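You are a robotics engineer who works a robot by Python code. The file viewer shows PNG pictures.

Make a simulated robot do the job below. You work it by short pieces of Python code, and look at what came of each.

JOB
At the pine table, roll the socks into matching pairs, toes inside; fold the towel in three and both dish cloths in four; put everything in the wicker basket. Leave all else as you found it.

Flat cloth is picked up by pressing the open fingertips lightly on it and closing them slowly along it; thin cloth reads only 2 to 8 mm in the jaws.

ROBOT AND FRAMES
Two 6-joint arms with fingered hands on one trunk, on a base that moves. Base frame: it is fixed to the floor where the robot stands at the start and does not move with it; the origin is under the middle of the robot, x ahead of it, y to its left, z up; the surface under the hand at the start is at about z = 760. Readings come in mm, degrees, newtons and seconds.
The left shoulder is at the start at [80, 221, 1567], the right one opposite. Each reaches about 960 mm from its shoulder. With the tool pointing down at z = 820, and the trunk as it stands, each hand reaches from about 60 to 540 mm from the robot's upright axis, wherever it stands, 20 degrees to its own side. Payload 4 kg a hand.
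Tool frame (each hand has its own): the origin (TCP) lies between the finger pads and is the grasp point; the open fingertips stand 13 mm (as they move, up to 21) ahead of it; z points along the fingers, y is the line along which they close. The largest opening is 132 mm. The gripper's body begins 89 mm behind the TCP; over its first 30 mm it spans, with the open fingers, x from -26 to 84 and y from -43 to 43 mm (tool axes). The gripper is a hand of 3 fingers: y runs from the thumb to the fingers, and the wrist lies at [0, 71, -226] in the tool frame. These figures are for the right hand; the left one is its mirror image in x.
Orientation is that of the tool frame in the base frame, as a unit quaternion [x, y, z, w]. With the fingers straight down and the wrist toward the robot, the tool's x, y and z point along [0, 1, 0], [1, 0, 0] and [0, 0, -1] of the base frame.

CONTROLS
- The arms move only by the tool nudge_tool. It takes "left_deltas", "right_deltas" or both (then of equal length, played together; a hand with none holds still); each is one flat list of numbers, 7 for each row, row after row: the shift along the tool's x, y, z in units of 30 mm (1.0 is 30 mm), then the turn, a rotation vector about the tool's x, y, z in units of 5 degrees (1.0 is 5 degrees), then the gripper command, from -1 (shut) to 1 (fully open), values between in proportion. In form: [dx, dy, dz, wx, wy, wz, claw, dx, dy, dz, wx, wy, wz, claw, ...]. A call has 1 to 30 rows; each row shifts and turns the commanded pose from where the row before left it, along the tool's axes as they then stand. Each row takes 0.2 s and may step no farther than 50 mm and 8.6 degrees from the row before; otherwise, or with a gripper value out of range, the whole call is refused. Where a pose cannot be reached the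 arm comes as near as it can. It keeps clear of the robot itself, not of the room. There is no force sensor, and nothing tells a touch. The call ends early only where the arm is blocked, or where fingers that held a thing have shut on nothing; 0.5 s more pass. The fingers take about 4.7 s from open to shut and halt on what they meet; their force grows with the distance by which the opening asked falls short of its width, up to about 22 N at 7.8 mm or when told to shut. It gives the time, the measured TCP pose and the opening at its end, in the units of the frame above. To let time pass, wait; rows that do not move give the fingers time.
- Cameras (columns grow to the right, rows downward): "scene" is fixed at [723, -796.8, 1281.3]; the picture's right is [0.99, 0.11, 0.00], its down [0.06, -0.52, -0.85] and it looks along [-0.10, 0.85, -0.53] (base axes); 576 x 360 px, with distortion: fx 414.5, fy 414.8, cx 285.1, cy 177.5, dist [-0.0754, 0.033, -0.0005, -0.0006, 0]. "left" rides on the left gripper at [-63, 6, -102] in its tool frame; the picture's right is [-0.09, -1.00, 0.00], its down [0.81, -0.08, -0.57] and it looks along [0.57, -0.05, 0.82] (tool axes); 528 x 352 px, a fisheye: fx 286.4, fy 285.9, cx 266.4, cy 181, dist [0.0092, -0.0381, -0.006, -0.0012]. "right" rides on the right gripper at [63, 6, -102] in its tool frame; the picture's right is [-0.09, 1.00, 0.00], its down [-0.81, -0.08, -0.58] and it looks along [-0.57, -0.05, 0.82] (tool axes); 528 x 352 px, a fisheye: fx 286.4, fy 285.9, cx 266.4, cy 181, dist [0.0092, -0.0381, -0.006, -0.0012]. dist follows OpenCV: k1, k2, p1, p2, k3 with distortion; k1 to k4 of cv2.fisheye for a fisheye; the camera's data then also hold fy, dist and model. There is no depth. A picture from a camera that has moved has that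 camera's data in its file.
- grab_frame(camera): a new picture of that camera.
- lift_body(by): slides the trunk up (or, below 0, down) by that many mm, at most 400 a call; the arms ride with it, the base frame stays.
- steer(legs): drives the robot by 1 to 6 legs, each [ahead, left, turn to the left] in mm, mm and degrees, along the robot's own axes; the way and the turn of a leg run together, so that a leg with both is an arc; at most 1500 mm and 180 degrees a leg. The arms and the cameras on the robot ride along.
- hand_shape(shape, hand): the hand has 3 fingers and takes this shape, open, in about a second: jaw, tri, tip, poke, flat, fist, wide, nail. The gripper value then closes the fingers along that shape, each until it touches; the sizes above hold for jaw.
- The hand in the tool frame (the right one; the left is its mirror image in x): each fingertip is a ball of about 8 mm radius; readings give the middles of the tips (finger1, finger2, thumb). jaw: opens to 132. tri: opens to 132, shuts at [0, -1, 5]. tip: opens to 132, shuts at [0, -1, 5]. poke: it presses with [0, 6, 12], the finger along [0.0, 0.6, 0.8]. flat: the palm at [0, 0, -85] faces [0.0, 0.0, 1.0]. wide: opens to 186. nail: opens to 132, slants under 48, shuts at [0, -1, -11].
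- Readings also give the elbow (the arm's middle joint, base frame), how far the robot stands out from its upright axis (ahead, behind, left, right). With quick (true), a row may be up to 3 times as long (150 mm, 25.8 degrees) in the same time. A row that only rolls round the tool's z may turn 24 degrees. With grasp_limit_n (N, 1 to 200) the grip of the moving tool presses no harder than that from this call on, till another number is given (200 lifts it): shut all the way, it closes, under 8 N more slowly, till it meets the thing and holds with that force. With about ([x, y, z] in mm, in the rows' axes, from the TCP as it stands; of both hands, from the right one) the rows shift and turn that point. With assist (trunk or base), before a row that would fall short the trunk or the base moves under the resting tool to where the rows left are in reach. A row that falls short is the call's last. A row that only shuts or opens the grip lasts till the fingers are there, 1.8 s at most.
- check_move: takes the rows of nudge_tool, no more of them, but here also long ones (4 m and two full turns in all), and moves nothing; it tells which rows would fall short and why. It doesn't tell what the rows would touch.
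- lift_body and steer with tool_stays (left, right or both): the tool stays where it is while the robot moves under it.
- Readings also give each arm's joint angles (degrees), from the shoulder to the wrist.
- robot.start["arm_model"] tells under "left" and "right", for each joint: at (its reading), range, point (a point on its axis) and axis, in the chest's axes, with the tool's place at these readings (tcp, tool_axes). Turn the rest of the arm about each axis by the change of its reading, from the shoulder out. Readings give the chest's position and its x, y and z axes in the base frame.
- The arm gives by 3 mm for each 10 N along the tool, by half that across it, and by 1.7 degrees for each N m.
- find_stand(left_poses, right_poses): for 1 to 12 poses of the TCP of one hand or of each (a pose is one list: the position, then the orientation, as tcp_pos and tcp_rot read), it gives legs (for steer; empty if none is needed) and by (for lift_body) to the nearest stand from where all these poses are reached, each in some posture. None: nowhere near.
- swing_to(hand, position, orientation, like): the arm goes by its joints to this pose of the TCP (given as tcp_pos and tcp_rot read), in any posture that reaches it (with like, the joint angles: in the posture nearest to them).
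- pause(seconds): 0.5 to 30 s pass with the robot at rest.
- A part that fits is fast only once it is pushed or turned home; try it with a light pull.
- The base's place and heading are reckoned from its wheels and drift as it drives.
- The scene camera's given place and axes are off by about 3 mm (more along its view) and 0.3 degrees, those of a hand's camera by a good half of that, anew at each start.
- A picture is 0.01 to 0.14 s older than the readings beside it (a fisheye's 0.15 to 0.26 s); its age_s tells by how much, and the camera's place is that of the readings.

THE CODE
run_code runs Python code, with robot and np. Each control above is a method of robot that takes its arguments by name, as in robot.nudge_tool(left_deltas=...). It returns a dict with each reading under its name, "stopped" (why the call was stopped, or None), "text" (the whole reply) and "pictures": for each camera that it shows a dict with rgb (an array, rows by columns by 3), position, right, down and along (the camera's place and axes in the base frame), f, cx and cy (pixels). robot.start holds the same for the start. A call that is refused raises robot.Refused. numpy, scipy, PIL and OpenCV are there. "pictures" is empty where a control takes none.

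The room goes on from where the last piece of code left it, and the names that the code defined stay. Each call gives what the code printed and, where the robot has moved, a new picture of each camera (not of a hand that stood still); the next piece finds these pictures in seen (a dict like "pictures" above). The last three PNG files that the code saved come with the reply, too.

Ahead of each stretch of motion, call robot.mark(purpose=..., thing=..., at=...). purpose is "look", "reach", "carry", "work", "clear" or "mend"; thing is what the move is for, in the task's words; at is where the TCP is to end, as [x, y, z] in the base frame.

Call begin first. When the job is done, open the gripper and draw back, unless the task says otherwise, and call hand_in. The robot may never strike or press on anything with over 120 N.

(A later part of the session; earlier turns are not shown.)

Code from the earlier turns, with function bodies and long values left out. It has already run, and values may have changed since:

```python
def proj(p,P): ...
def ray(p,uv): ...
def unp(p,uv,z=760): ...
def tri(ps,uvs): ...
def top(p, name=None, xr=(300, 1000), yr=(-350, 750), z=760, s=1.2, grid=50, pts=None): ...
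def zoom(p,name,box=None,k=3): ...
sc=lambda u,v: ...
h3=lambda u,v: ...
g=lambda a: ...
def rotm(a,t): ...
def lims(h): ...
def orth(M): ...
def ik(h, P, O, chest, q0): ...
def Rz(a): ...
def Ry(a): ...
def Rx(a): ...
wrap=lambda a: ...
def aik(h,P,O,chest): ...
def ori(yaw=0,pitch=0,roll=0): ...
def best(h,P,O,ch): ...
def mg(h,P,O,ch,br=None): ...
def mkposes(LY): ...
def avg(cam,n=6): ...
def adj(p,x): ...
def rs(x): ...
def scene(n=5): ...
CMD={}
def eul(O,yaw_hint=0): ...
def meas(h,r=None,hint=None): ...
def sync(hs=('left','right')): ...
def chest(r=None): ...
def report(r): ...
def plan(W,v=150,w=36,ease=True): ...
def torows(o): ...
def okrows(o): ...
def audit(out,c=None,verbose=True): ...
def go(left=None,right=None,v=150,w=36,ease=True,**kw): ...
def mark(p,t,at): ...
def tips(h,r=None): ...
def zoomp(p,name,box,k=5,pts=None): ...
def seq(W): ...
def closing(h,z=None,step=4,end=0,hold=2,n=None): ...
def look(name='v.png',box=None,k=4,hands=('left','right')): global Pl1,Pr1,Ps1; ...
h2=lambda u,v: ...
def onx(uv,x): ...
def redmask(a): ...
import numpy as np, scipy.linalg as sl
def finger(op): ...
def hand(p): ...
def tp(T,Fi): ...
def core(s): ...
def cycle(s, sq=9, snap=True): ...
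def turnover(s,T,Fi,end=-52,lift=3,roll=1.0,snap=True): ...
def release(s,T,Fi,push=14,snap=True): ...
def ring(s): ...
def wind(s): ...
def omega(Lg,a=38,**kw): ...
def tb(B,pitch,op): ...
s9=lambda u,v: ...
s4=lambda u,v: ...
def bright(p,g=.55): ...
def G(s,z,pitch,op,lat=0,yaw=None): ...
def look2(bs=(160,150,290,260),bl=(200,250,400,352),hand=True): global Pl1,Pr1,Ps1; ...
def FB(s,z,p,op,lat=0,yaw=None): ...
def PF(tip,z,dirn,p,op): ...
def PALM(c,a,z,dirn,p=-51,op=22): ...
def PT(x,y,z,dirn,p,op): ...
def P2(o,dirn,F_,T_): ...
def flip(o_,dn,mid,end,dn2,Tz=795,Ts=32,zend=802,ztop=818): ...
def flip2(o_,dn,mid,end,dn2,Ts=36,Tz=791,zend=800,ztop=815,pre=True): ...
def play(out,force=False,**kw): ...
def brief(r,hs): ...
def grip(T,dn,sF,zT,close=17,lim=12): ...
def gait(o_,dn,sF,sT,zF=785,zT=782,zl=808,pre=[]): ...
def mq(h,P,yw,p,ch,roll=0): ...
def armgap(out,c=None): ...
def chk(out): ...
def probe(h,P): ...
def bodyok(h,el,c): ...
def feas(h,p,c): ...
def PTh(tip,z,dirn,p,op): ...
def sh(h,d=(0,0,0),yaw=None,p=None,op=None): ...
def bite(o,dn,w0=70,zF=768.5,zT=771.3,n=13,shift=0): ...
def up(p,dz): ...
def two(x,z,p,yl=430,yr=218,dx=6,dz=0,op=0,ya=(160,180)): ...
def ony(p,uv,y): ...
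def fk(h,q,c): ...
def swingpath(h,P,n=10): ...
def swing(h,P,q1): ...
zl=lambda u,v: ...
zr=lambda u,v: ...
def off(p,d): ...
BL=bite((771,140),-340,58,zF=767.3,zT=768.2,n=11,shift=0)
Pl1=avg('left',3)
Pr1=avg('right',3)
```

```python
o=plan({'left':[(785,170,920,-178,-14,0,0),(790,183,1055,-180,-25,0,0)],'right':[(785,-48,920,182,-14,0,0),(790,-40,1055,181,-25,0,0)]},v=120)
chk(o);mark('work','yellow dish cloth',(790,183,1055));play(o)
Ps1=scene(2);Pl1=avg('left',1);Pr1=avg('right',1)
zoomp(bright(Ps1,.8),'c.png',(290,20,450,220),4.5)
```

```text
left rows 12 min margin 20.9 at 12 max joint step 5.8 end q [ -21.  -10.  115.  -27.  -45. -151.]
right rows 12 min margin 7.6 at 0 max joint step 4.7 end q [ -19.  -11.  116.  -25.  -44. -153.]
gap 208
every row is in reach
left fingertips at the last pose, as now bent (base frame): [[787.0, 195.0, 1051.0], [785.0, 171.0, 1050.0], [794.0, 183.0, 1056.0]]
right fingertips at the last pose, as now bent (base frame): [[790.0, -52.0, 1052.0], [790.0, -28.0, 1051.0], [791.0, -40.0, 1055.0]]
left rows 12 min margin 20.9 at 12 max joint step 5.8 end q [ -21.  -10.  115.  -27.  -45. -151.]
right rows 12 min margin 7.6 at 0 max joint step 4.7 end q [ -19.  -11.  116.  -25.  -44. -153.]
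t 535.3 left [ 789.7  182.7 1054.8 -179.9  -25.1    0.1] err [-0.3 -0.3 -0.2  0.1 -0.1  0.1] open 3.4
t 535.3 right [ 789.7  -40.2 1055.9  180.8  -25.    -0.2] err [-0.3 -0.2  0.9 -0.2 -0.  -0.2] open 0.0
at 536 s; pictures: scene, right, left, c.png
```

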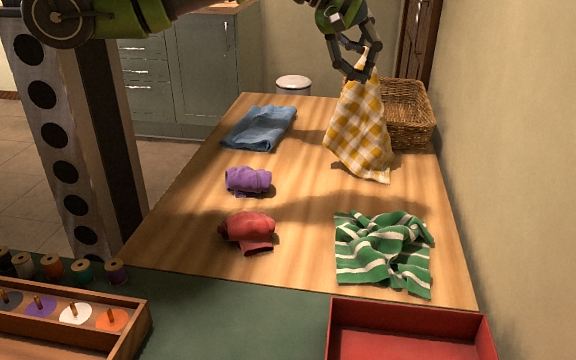

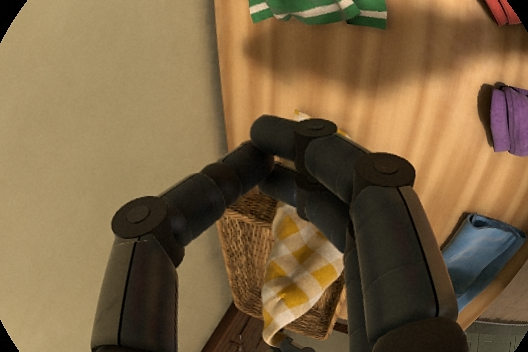

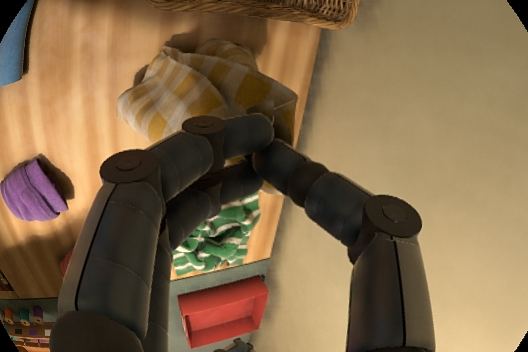

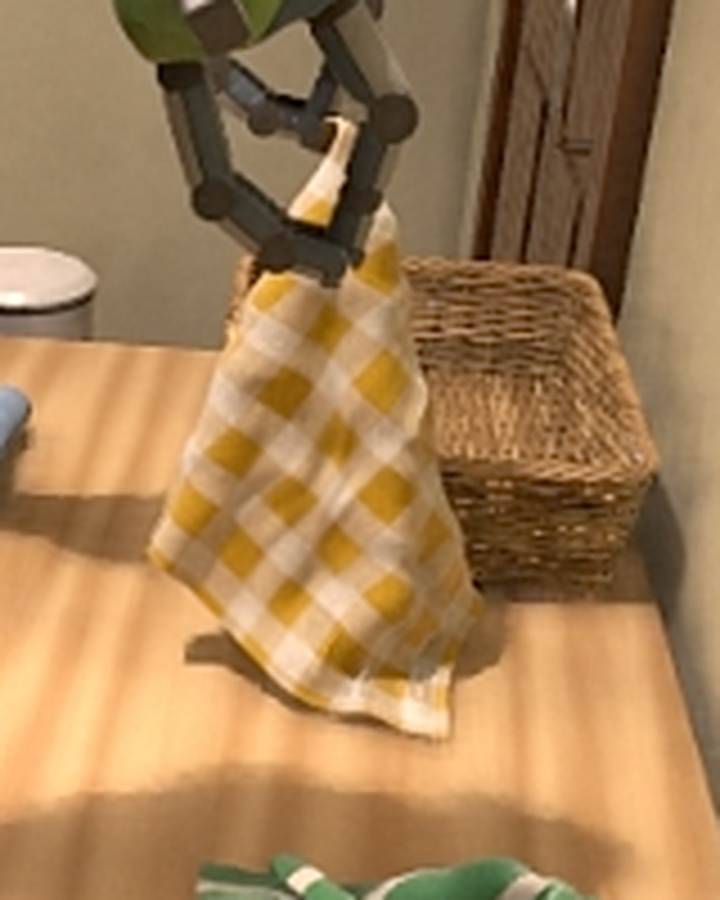

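```python
Ps1=scene(6);Pl1=avg('left',6);Pr1=avg('right',6)
zoomp(bright(Ps1,.8),'c.png',(310,40,420,195),6)
zoomp(bright(Pl1,.6),'a.png',(100,20,320,190),4.4)
zoomp(bright(Pr1,.6),'b.png',(230,95,400,352),3.8)
```

```text
at 538 s; pictures: c.png, a.png, b.png
```

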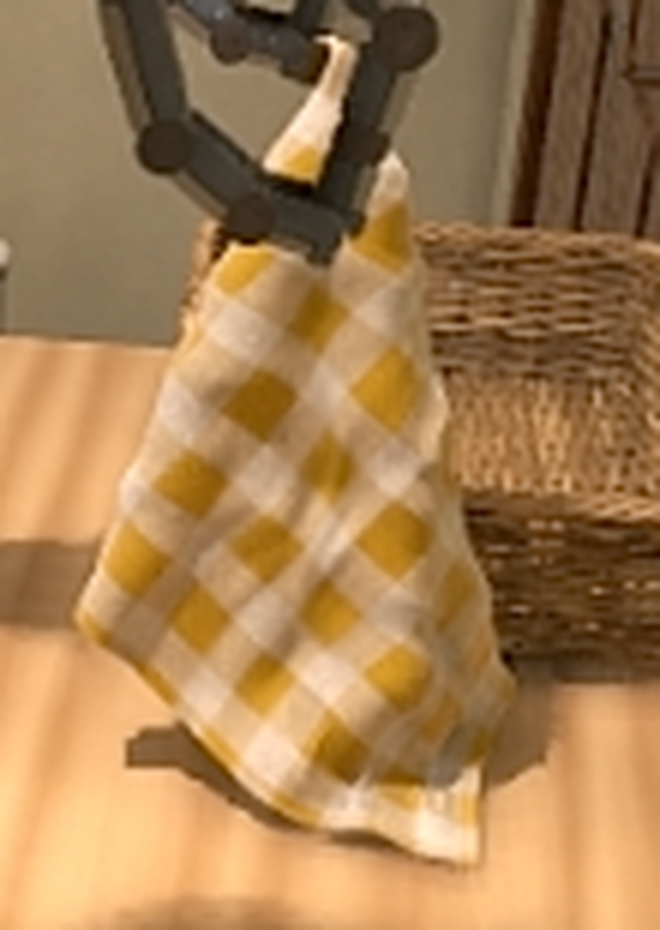

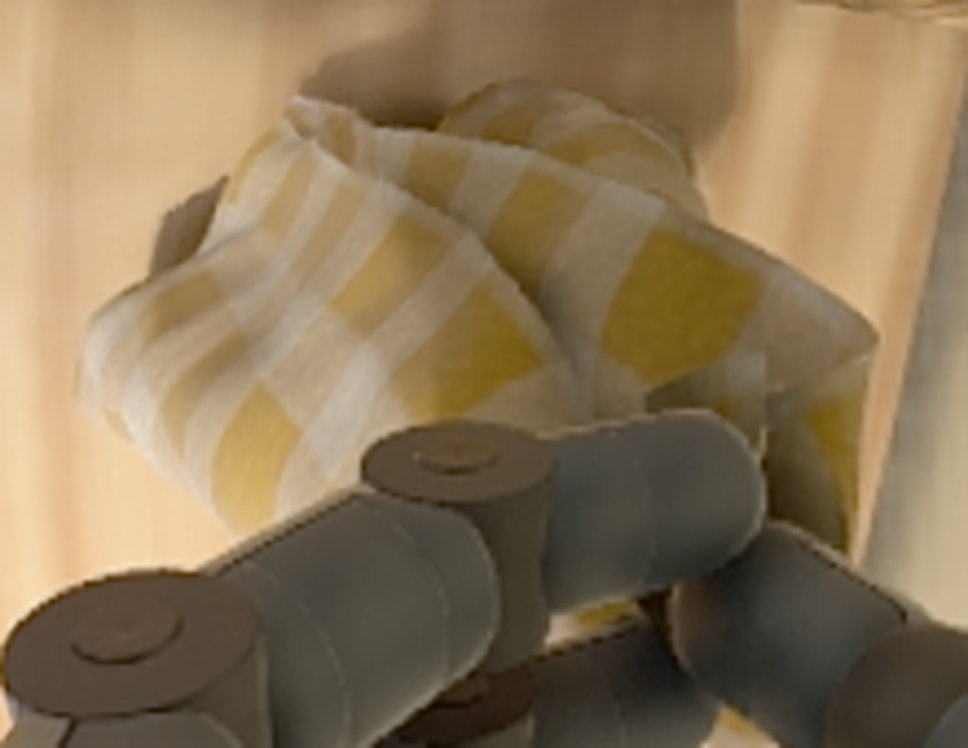

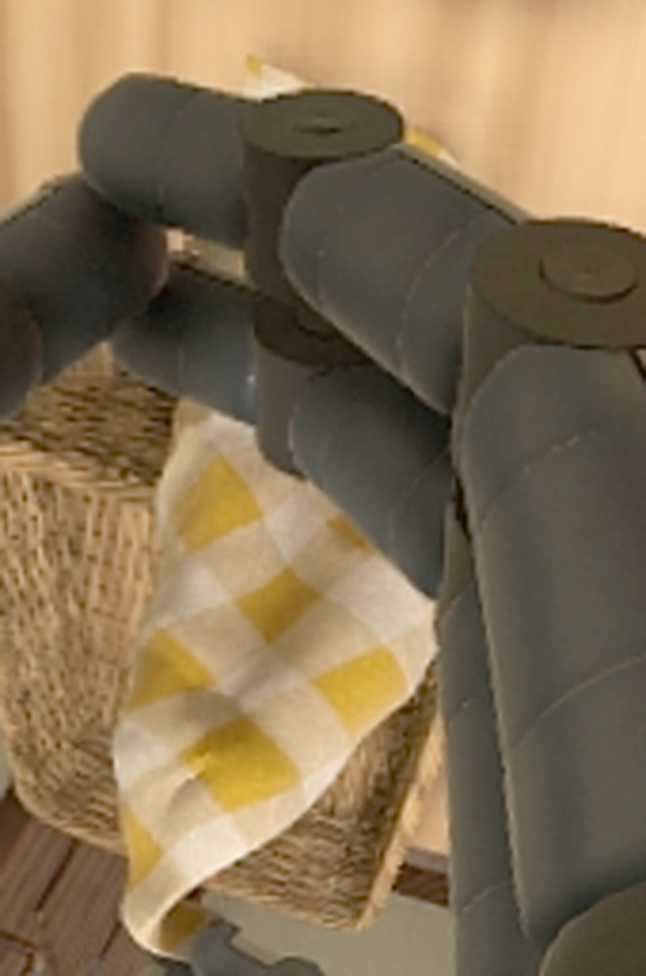

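```python
zs=lambda u,v:(310+u/6-.5,40+v/6-.5)
zl=lambda u,v:(100+u/4.4-.5,20+v/4.4-.5)
zr=lambda u,v:(230+u/3.8-.5,95+v/3.8-.5)
print('corner',tri([Ps1,Pl1],[zs(76,620),zl(78,385)]))
print('corner2',tri([Ps1,Pl1],[zs(76,620),zl(88,330)]))
print('farR',tri([Ps1,Pr1],[zs(478,862),zr(248,55)]))
print('sq a',tri([Ps1,Pr1],[zs(245,270),zr(358,690)]))
print('sq b',tri([Ps1,Pr1],[zs(318,320),zr(277,605)]))
print('sq c',tri([Ps1,Pr1],[zs(388,385),zr(215,503)]))
zoomp(bright(Pl1,.6),'a.png',(100,60,200,160),9,pts=[tri([Ps1,Pl1],[zs(76,620),zl(78,385)])[0]])
d=ray(Ps1,[zs(76,620)])[0];o_=np.array(Ps1['position'])
P=[o_+d*(y-o_[1])/d[1] for y in range(40,200,20)];print(np.round(P))
zoomp(bright(Pl1,.6),'a.png',(90,50,200,160),8,pts=P)
```

```text
corner (array([716.9, 132.5, 818.5]), [array([-0.1, -0. ]), array([ 0.3, -0. ])])
corner2 (array([718.9, 145.2, 812. ]), [array([0.7, 0.1]), array([-1.4,  0.2])])
farR (array([884.9,  58.5, 758.7]), [array([ 1. , -0.3]), array([ 1.6, -0.2])])
sq a (array([778.1, 158.4, 963.1]), [array([ 0.9, -0.2]), array([1.9, 0.1])])
sq b (array([807.8, 147. , 948.6]), [array([ 1.1, -0.4]), array([ 2.4, -0.2])])
sq c (array([835.5, 131.6, 928.9]), [array([ 0.9, -0.4]), array([ 1.9, -0.3])])
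[[718.  40. 865.]
 [718.  60. 855.]
 [718.  80. 845.]
 [717. 100. 835.]
 [717. 120. 825.]
 [717. 140. 815.]
 [717. 160. 805.]
 [717. 180. 795.]]
at 538 s; pictures: a.png
```

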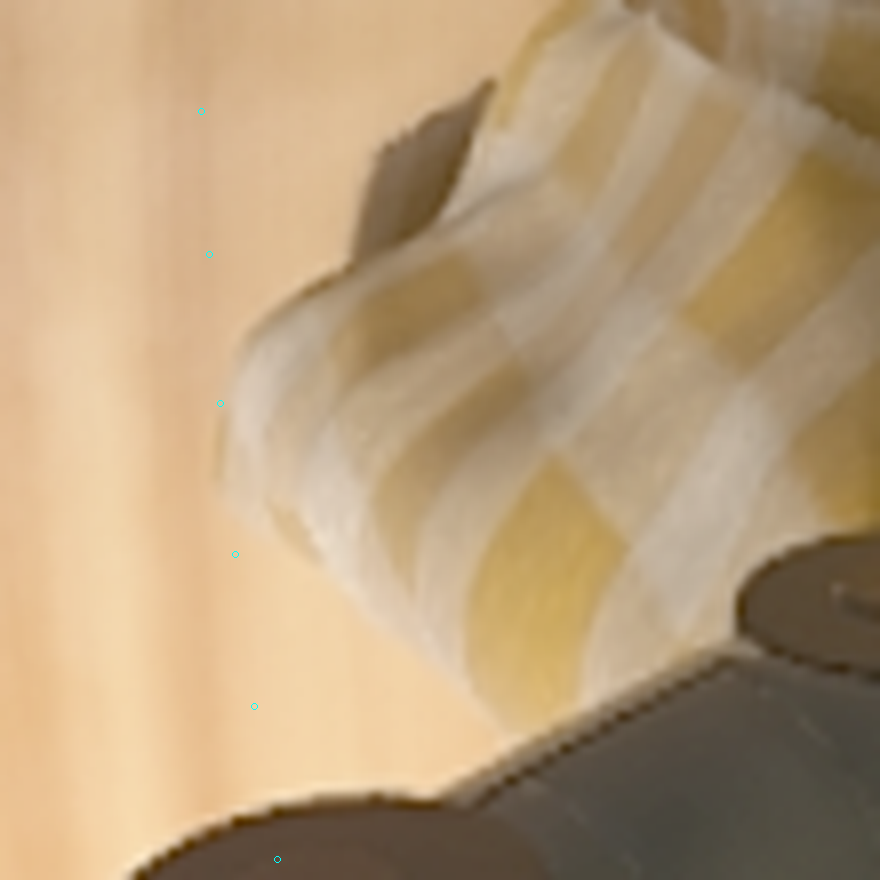

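```python
o=plan({'right':[(700,50,970,148,-10,-14,40),(700,122,885,115,0,-35,56)]},v=150,w=40)
chk(o);mark('mend','yellow dish cloth',(736,141,833));play(o)
Ps1=scene(4);Pr1=avg('right',4);Pl1=avg('left',3)
zoomp(bright(Pr1,.6),'b.png',(120,0,440,300),3,pts=[(716,131,819),(738,142,830)])
```

```text
right rows 15 min margin 18.7 at 0 max joint step 13.5 end q [-52.  -2.  80. -53. -77. -37.]
gap 140
every row is in reach
right fingertips at the last pose, as now bent (base frame): [[692.0, 122.0, 875.0], [710.0, 131.0, 889.0], [703.0, 118.0, 884.0]]
right rows 15 min margin 18.7 at 0 max joint step 13.5 end q [-52.  -2.  80. -53. -77. -37.]
t 541.5 right [700.  122.3 885.7 114.9  -0.3 -35.2] err [ 0.   0.3  0.7 -0.1 -0.3 -0.2] open 54.6
at 542 s; pictures: scene, right, b.png
```

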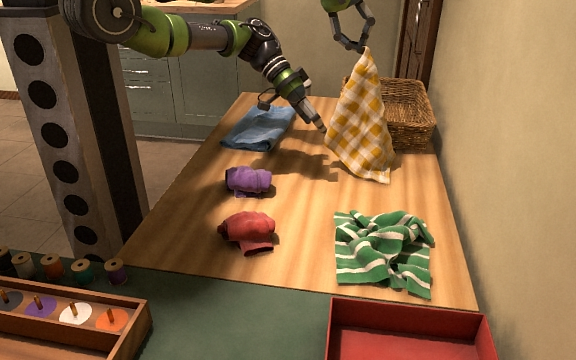

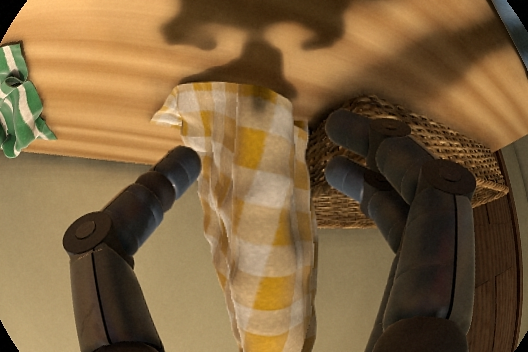

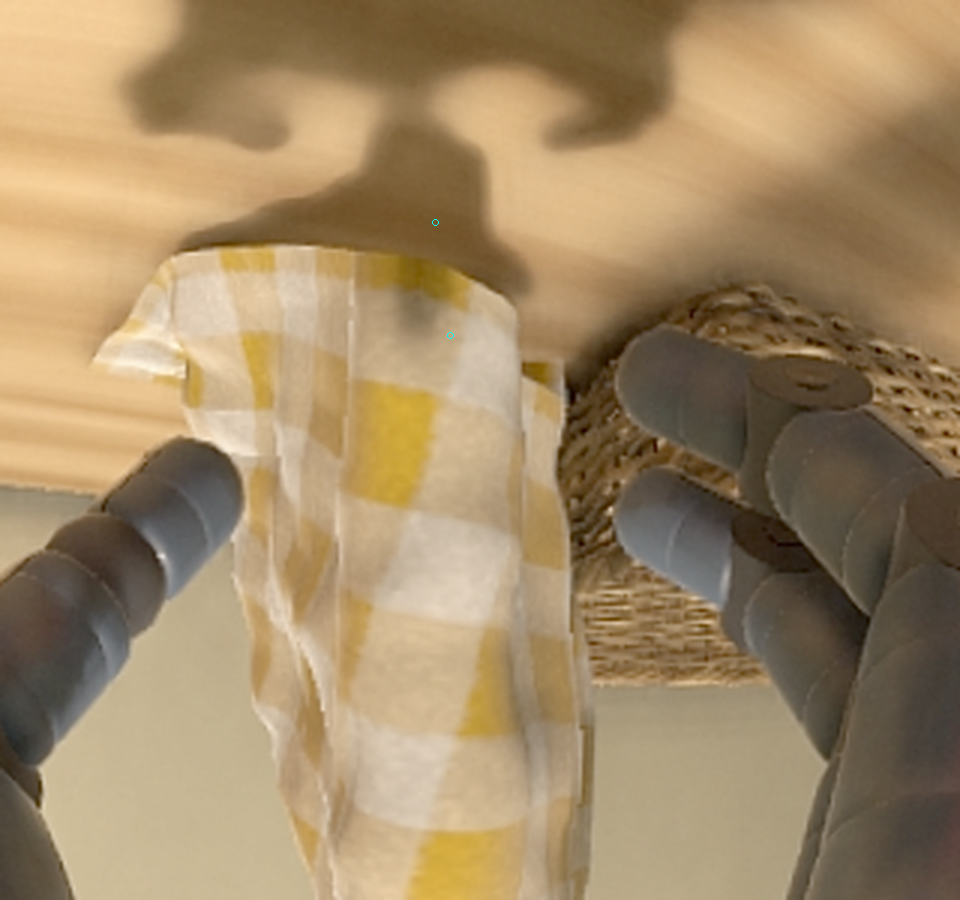

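```python
Pr1=avg('right',8);Pl1=avg('left',8)
zoomp(bright(Pr1,.6),'b.png',(230,80,370,260),5.5)
zoomp(bright(Pl1,.55),'a.png',(130,15,310,135),5.5)
print(tri([Pl1,Pr1],[(167.2,42.2),(306,121)]),tri([Pl1,Pr1],[(166,49),(306,121)]))
```

```text
(array([782.4, 197.6, 800. ]), [array([1.2, 1.4]), array([ 2.4, -0.8])]) (array([778.8, 192.2, 804.2]), [array([-0.2, -0.3]), array([-0.5,  0.2])])
at 542 s; pictures: b.png, a.png
```

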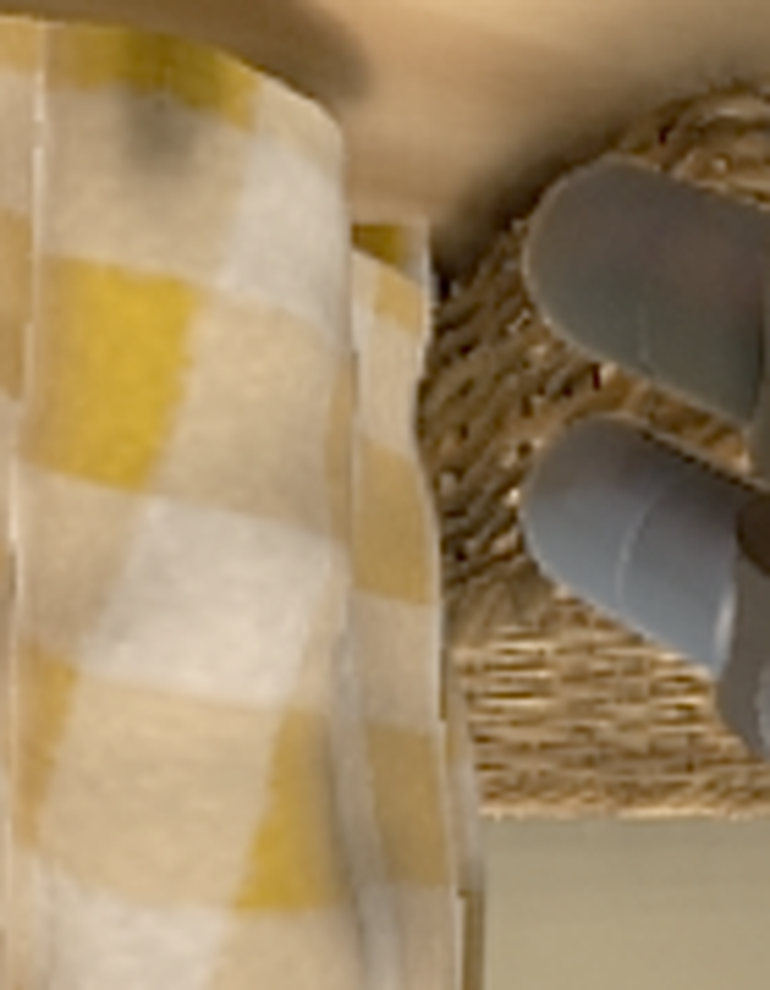

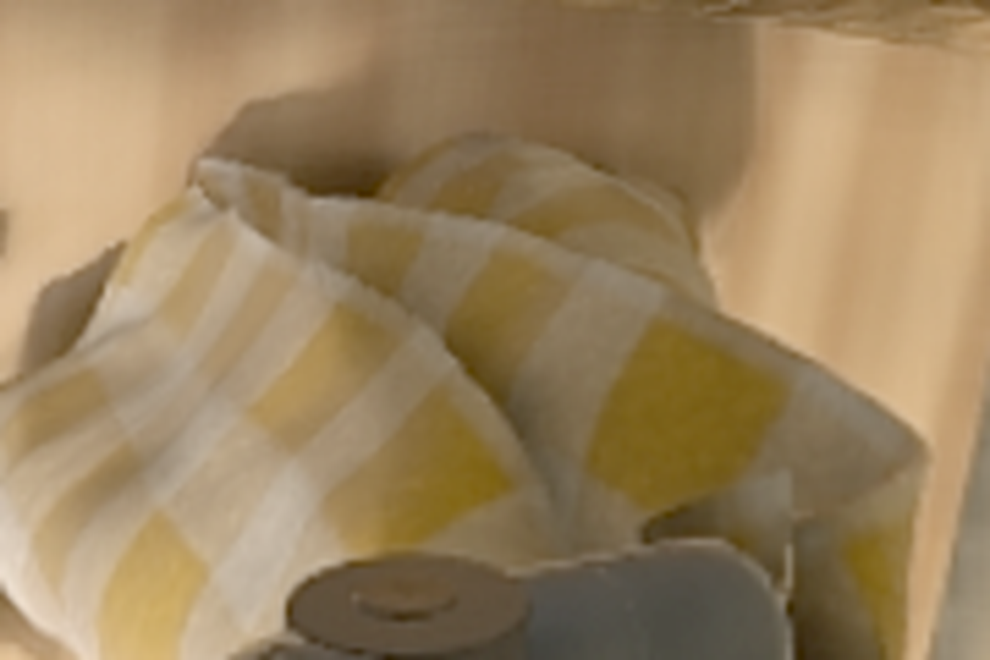

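```python
mark('mend','yellow dish cloth',(742,140,838))
go(right=[(718,130,866,112,0,-35,70),(742,140,838,112,0,-35,70)],v=70)
Pr1=avg('right',2);zoomp(bright(Pr1,.6),'a.png',(120,0,440,300),2.5)
go(right=[(742,140,838,112,0,-35,0)]);play(seq({'right':[CMD['right']]}))
Pr1=avg('right',2);zoomp(bright(Pr1,.6),'b.png',(120,0,440,300),2.5)
```

```text
right rows 7 min margin 37.2 at 2 max joint step 4.6 end q [-49.   9.  59. -55. -71. -28.]
t 543.4 right [741.7 140.3 838.6 112.   -0.2 -35.1] err [-0.3  0.3  0.6 -0.  -0.2 -0.1] open 69.2
right rows 15 min margin 43.6 at 0 max joint step 0.0 end q [-49.   9.  59. -55. -71. -28.]
t 547.5 right [741.7 140.3 838.8 112.   -0.2 -35.1] err [-0.3  0.3  0.8 -0.  -0.2 -0.1] open 11.2
right rows 1 min margin 43.6 at 0 max joint step 0.0 end q [-49.   9.  59. -55. -71. -28.]
t 547.8 right [741.7 140.3 838.8 112.   -0.2 -35.1] err [-0.3  0.3  0.8 -0.  -0.2 -0.1] open 10.9
at 548 s; pictures: scene, right, a.png, b.png
```

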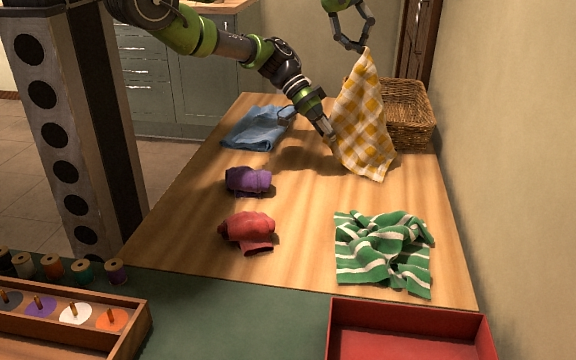

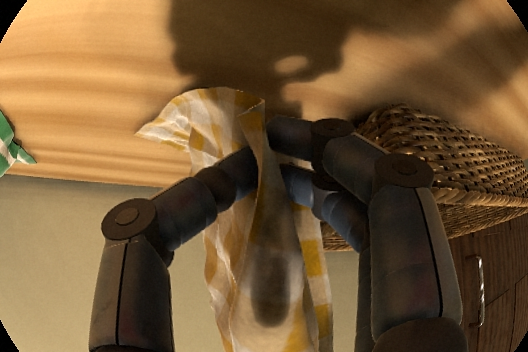

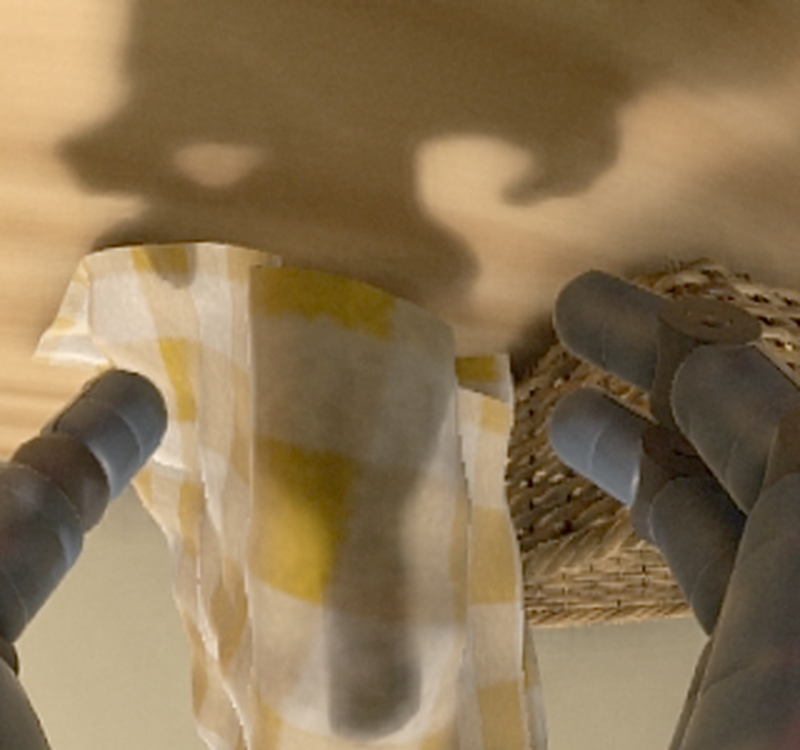

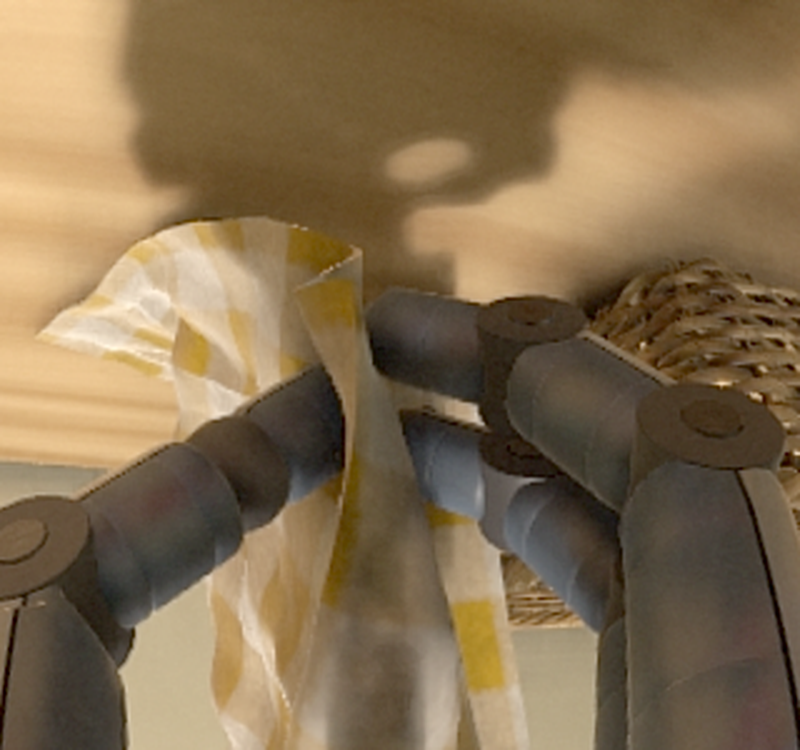

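```python
o=plan({'left':[(765,188,1000,-180,-20,0,0),(705,190,890,-180,-8,0,0)],'right':[(715,30,870,150,0,-25,0),(698,-26,880,180,-5,-10,0)]},v=110,w=36)
chk(o);mark('mend','yellow dish cloth',(698,-26,880));play(o)
Ps1=scene(4);Pl1=avg('left',3);Pr1=avg('right',3)
zoomp(bright(Ps1,.8),'c.png',(280,90,420,215),7)
zoomp(bright(Pl1,.6),'a.png',(130,20,450,350),2.8)
zoomp(bright(Pr1,.6),'b.png',(100,20,420,350),2.8)
```

```text
left rows 13 min margin 21.1 at 0 max joint step 2.8 end q [ -22.  -13.   97.  -25.  -40. -146.]
right rows 13 min margin 16.4 at 13 max joint step 13.2 end q [ -16.  -14.   96.   -8.  -36. -156.]
gap 167
every row is in reach
left fingertips at the last pose, as now bent (base frame): [[701.0, 202.0, 886.0], [700.0, 178.0, 886.0], [711.0, 190.0, 890.0]]
right fingertips at the last pose, as now bent (base frame): [[689.0, -37.0, 875.0], [689.0, -14.0, 879.0], [702.0, -26.0, 882.0]]
left rows 13 min margin 21.1 at 0 max joint step 2.8 end q [ -22.  -13.   97.  -25.  -40. -146.]
right rows 13 min margin 16.4 at 13 max joint step 13.2 end q [ -16.  -14.   96.   -8.  -36. -156.]
t 551.0 left [ 704.5  190.   890.2 -179.8   -8.1    0.2] err [-0.5  0.   0.2  0.2 -0.1  0.2] open 2.6
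t 551.0 right [697.7 -25.1 880.9 179.7  -5.2 -10.1] err [-0.3  0.9  0.9 -0.3 -0.2 -0.1] open 8.3
at 551 s; pictures: scene, right, left, c.png, a.png, b.png
```

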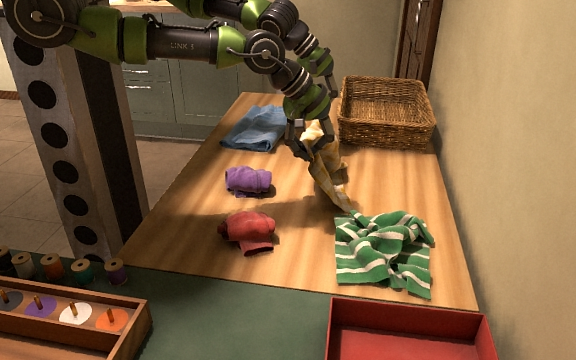

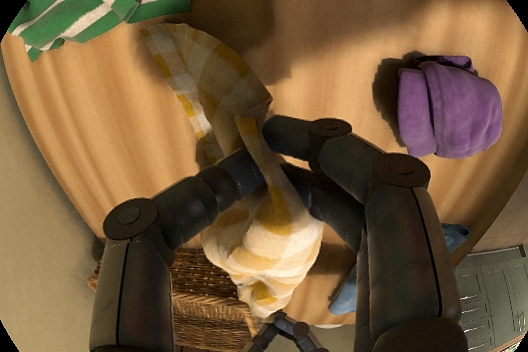

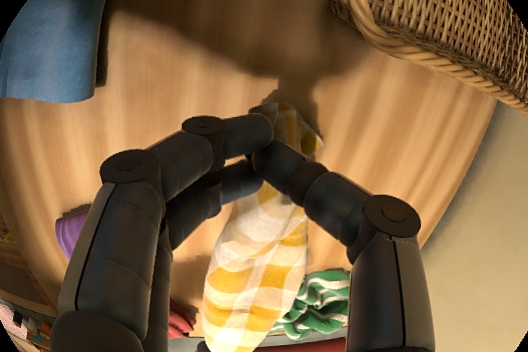

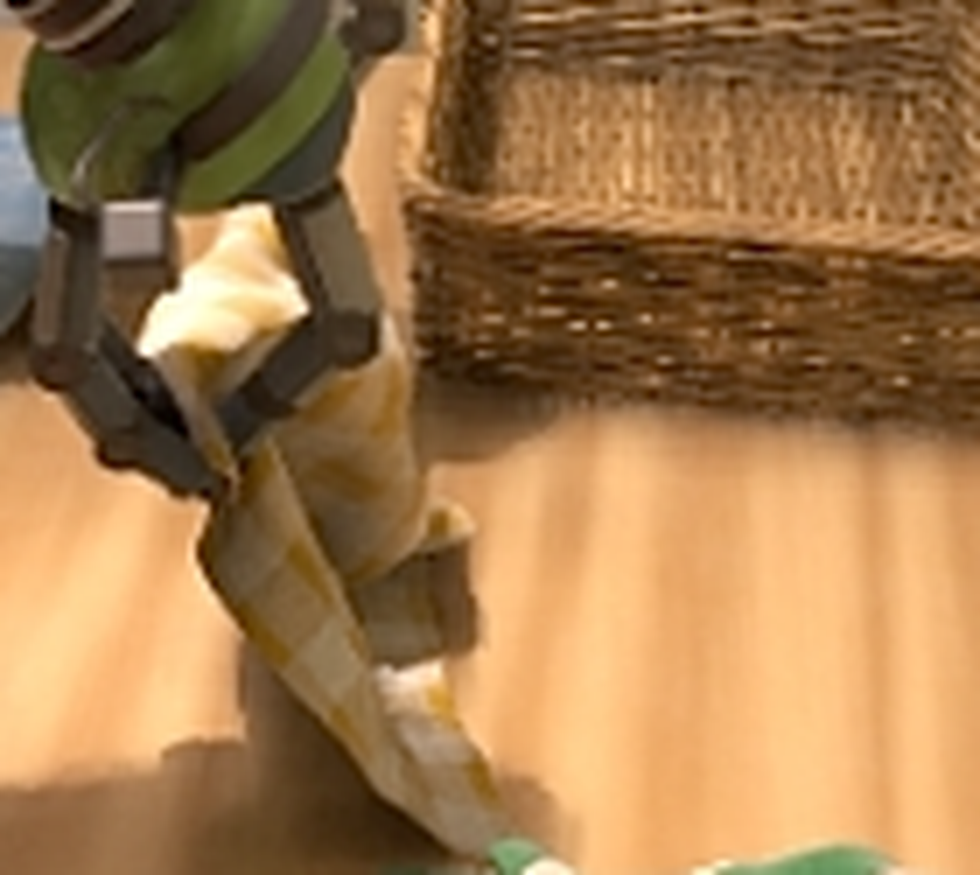

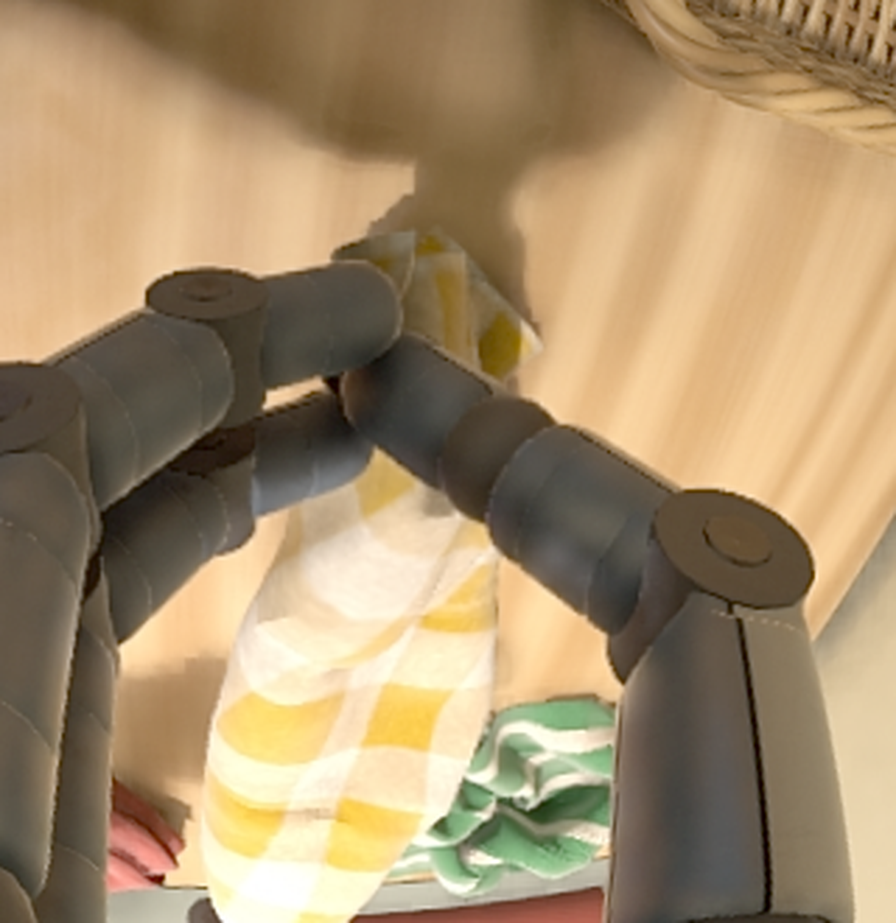

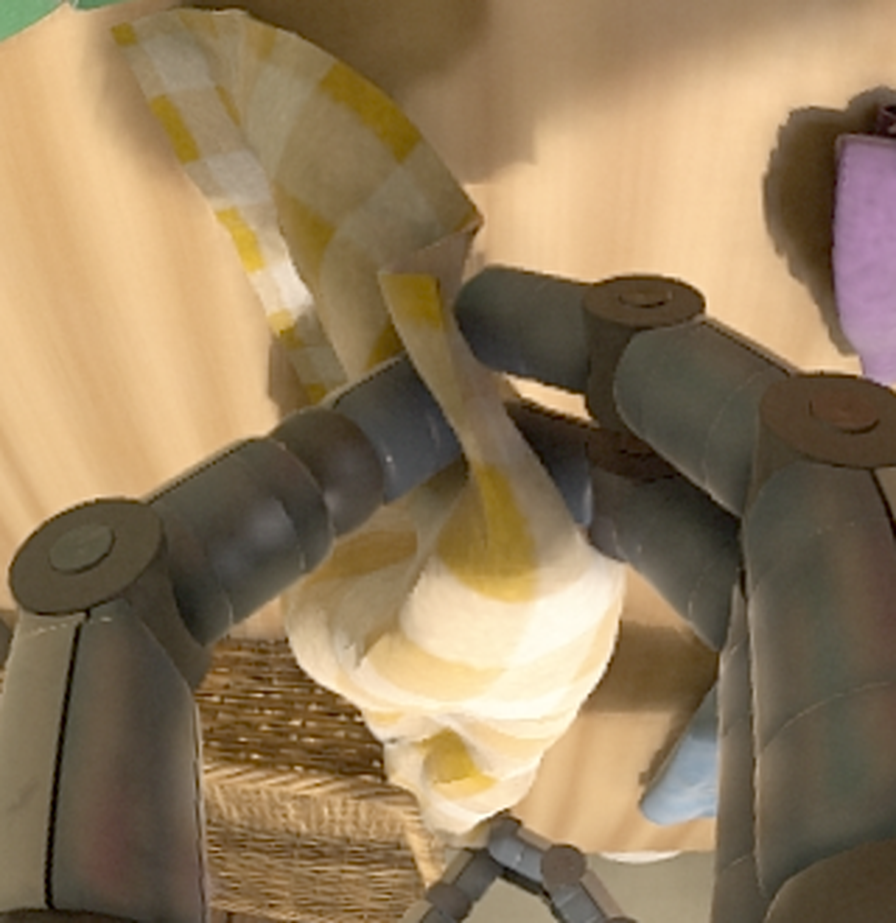

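```python
o=plan({'left':[(770,188,985,-180,-15,0,0),(862,186,1025,-180,-22,0,0)],'right':[(765,-24,925,180,-12,-10,0),(860,-22,950,180,-18,-10,0)]},v=110,w=36)
chk(o);mark('mend','yellow dish cloth',(862,186,1025));play(o)
Ps1=scene(3);Pl1=avg('left',2);Pr1=avg('right',2)
zoomp(bright(Ps1,.8),'c.png',(320,40,460,215),5.5)
```

```text
left rows 11 min margin 15.9 at 11 max joint step 2.9 end q [ -16.    2.   99.  -21.  -42. -156.]
right rows 11 min margin 10.4 at 11 max joint step 2.8 end q [ -12.    2.   87.   -6.  -31. -162.]
gap 227
every row is in reach
left fingertips at the last pose, as now bent (base frame): [[859.0, 198.0, 1021.0], [858.0, 174.0, 1020.0], [867.0, 186.0, 1026.0]]
right fingertips at the last pose, as now bent (base frame): [[853.0, -34.0, 944.0], [852.0, -10.0, 948.0], [863.0, -22.0, 952.0]]
left rows 11 min margin 15.9 at 11 max joint step 2.9 end q [ -16.    2.   99.  -21.  -42. -156.]
right rows 11 min margin 10.4 at 11 max joint step 2.8 end q [ -12.    2.   87.   -6.  -31. -162.]
t 554.0 left [ 861.4  185.7 1025.4 -179.8  -22.     0.2] err [-0.6 -0.3  0.4  0.2 -0.   0.2] open 2.6
t 554.0 right [859.  -22.4 951.4 179.8 -18.2  -9.8] err [-1.  -0.4  1.4 -0.2 -0.2  0.2] open 8.3
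at 555 s; pictures: scene, right, left, c.png
```

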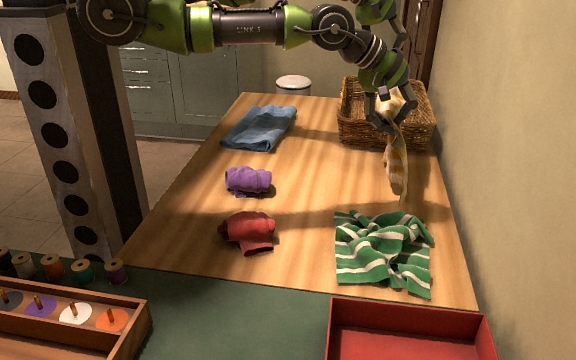

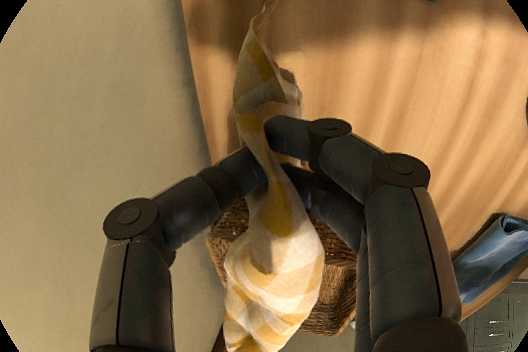

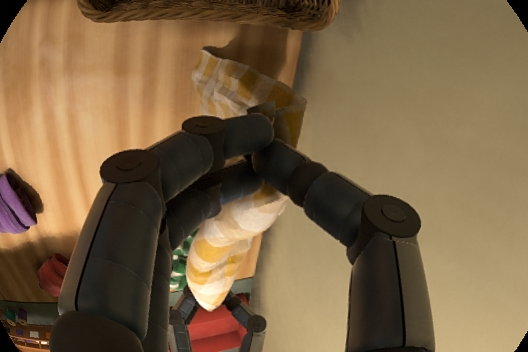

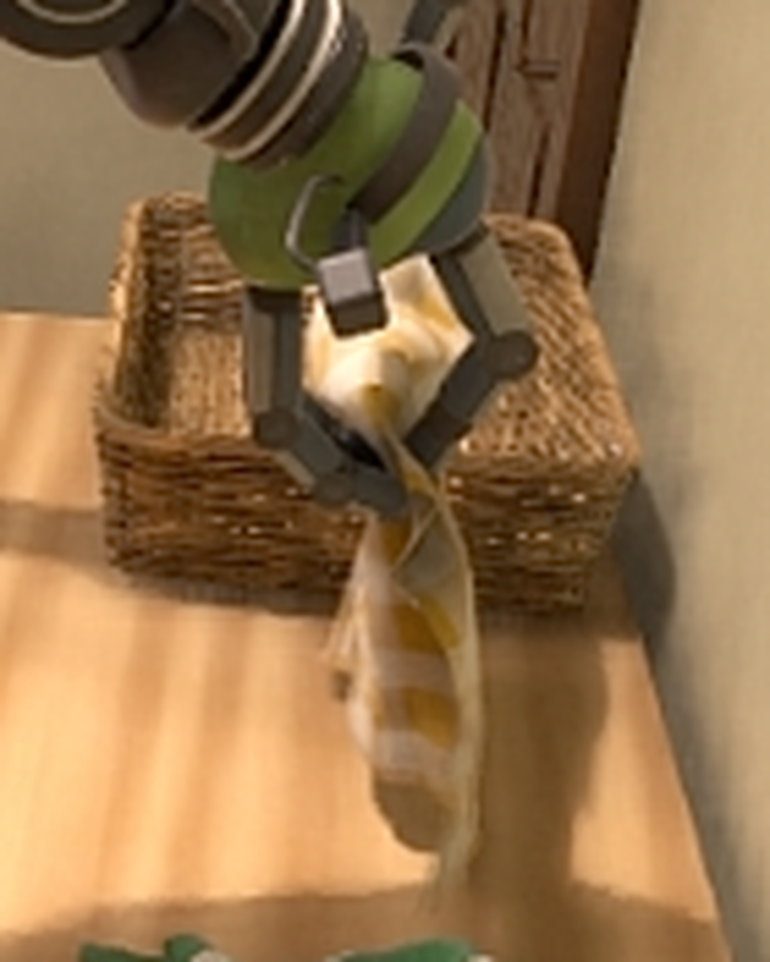

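```python
Ps1=scene(4);Pl1=avg('left',4);Pr1=avg('right',4)
zoomp(bright(Ps1,.7),'c.png',(365,115,435,215),9)
zoomp(bright(Pl1,.6),'a.png',(170,25,330,185),5.5)
zoomp(bright(Pr1,.6),'b.png',(200,0,340,140),6)
```

```text
at 557 s; pictures: c.png, a.png, b.png
```

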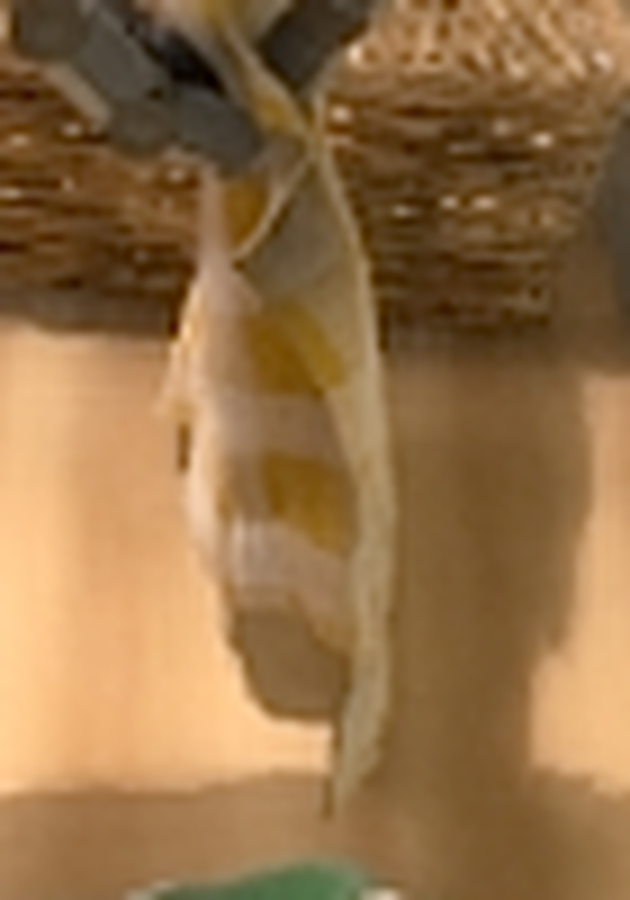

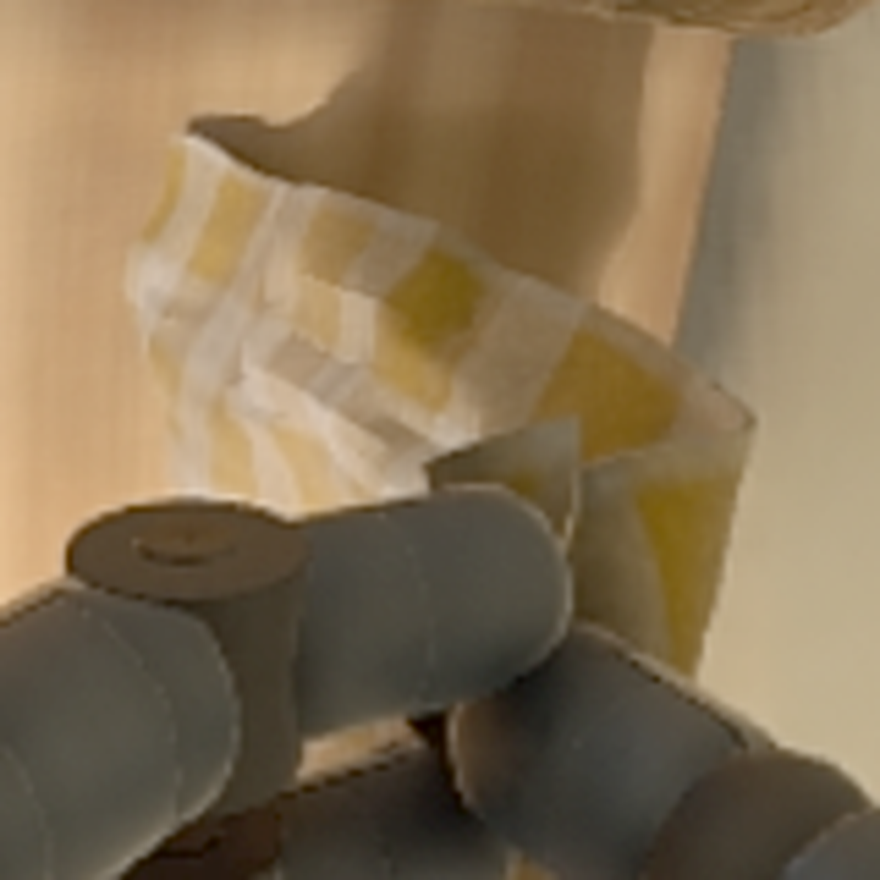

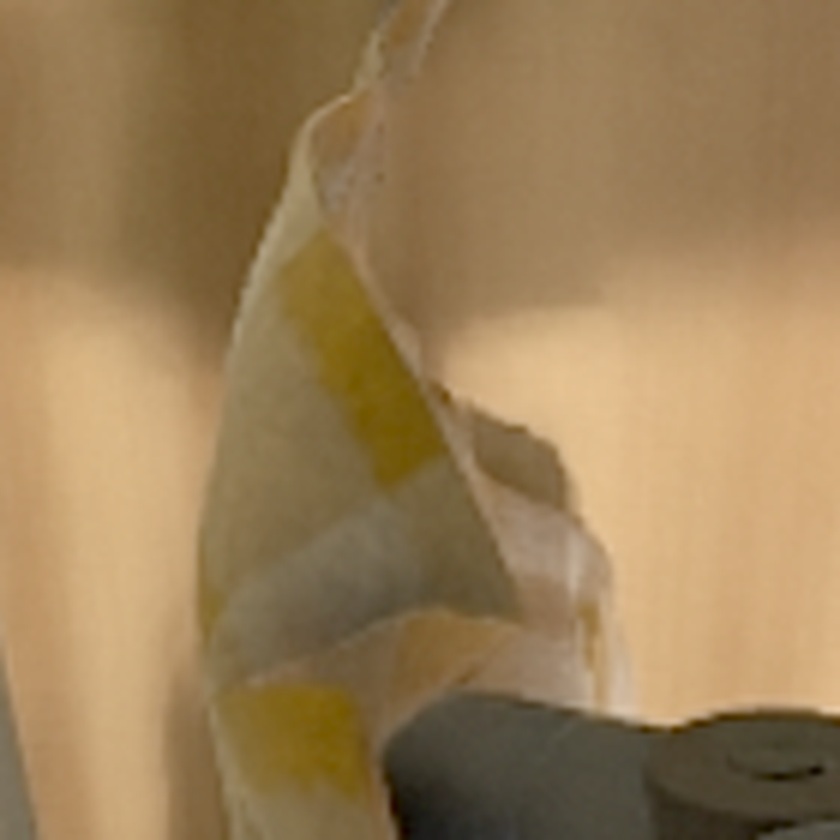

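```python
o=plan({'left':[(822,186,1003,-180,-22,0,0),(715,186,890,-180,-20,0,0),(642,186,788,-180,-20,0,0)],'right':[(822,-22,928,180,-18,-8,0),(750,-22,850,180,-18,-4,0),(705,-22,790,180,-18,0,0)]},v=[70,110,90])
chk(o);mark('mend','yellow dish cloth',(642,186,788));play(o)
Ps1=scene(3);Pl1=avg('left',2);Pr1=avg('right',2)
zoomp(bright(Ps1,.8),'c.png',(280,120,430,220),6.5)
```

```text
left rows 19 min margin 16.0 at 0 max joint step 6.4 end q [-34. -18.  77. -84. -29. -79.]
right rows 19 min margin 10.5 at 0 max joint step 5.2 end q [-28. -10.  71. -74. -25. -91.]
gap 214
every row is in reach
left fingertips at the last pose, as now bent (base frame): [[639.0, 198.0, 784.0], [639.0, 174.0, 782.0], [647.0, 186.0, 789.0]]
right fingertips at the last pose, as now bent (base frame): [[698.0, -34.0, 784.0], [698.0, -10.0, 785.0], [708.0, -22.0, 792.0]]
left rows 19 min margin 16.0 at 0 max joint step 6.4 end q [-34. -18.  77. -84. -29. -79.]
right rows 19 min margin 10.5 at 0 max joint step 5.2 end q [-28. -10.  71. -74. -25. -91.]
t 561.2 left [ 642.7  185.6  788.2 -180.3  -20.1    0. ] err [ 0.7 -0.4  0.2 -0.3 -0.1  0. ] open 2.6
t 561.2 right [704.8 -22.3 790.5 179.7 -18.2   0. ] err [-0.2 -0.3  0.5 -0.3 -0.2  0. ] open 8.3
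at 561 s; pictures: scene, right, left, c.png
```

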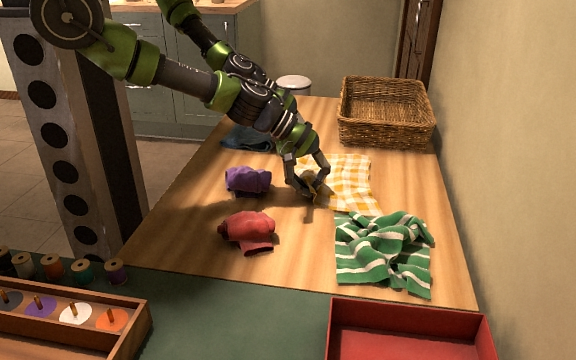

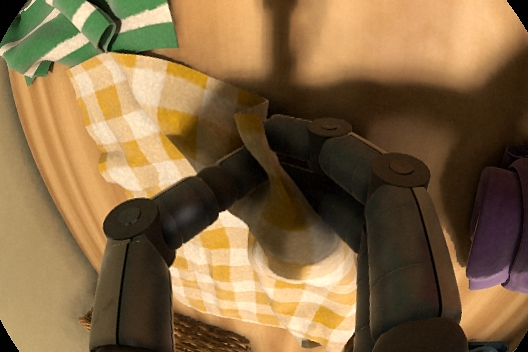

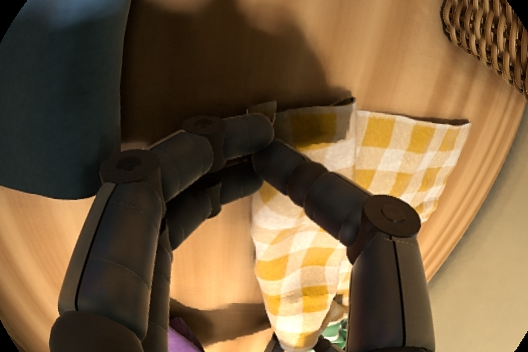

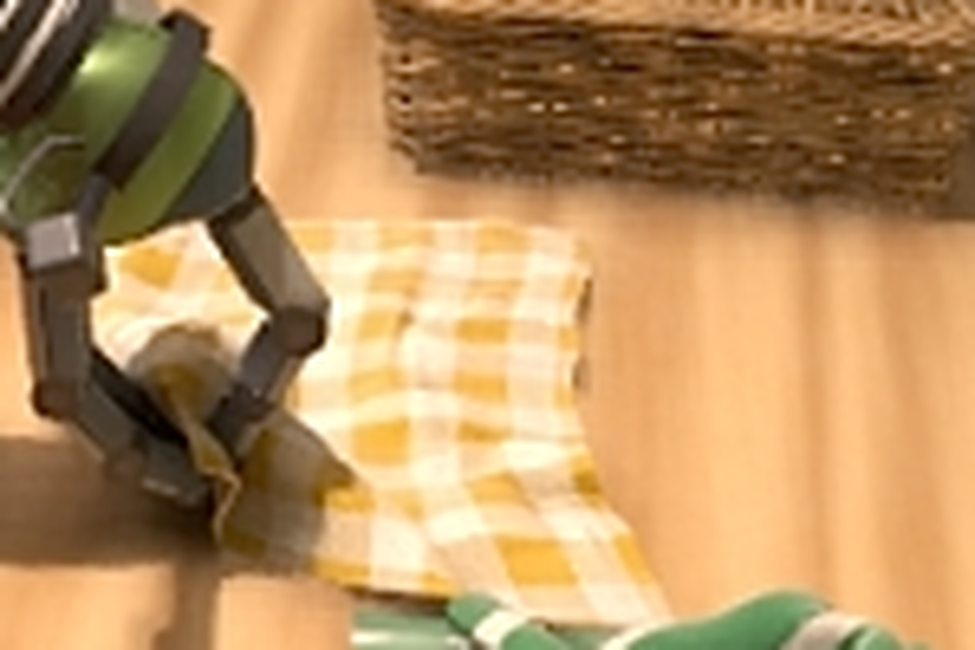

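```python
Pl1=avg('left',4);Pr1=avg('right',4)
top(bright(Pl1,.7),'a.png',(600,920),(-60,240),763,3,20)
top(bright(Pr1,.7),'b.png',(600,920),(-120,180),763,3,20)
```

```text
at 561 s; pictures: a.png, b.png
```

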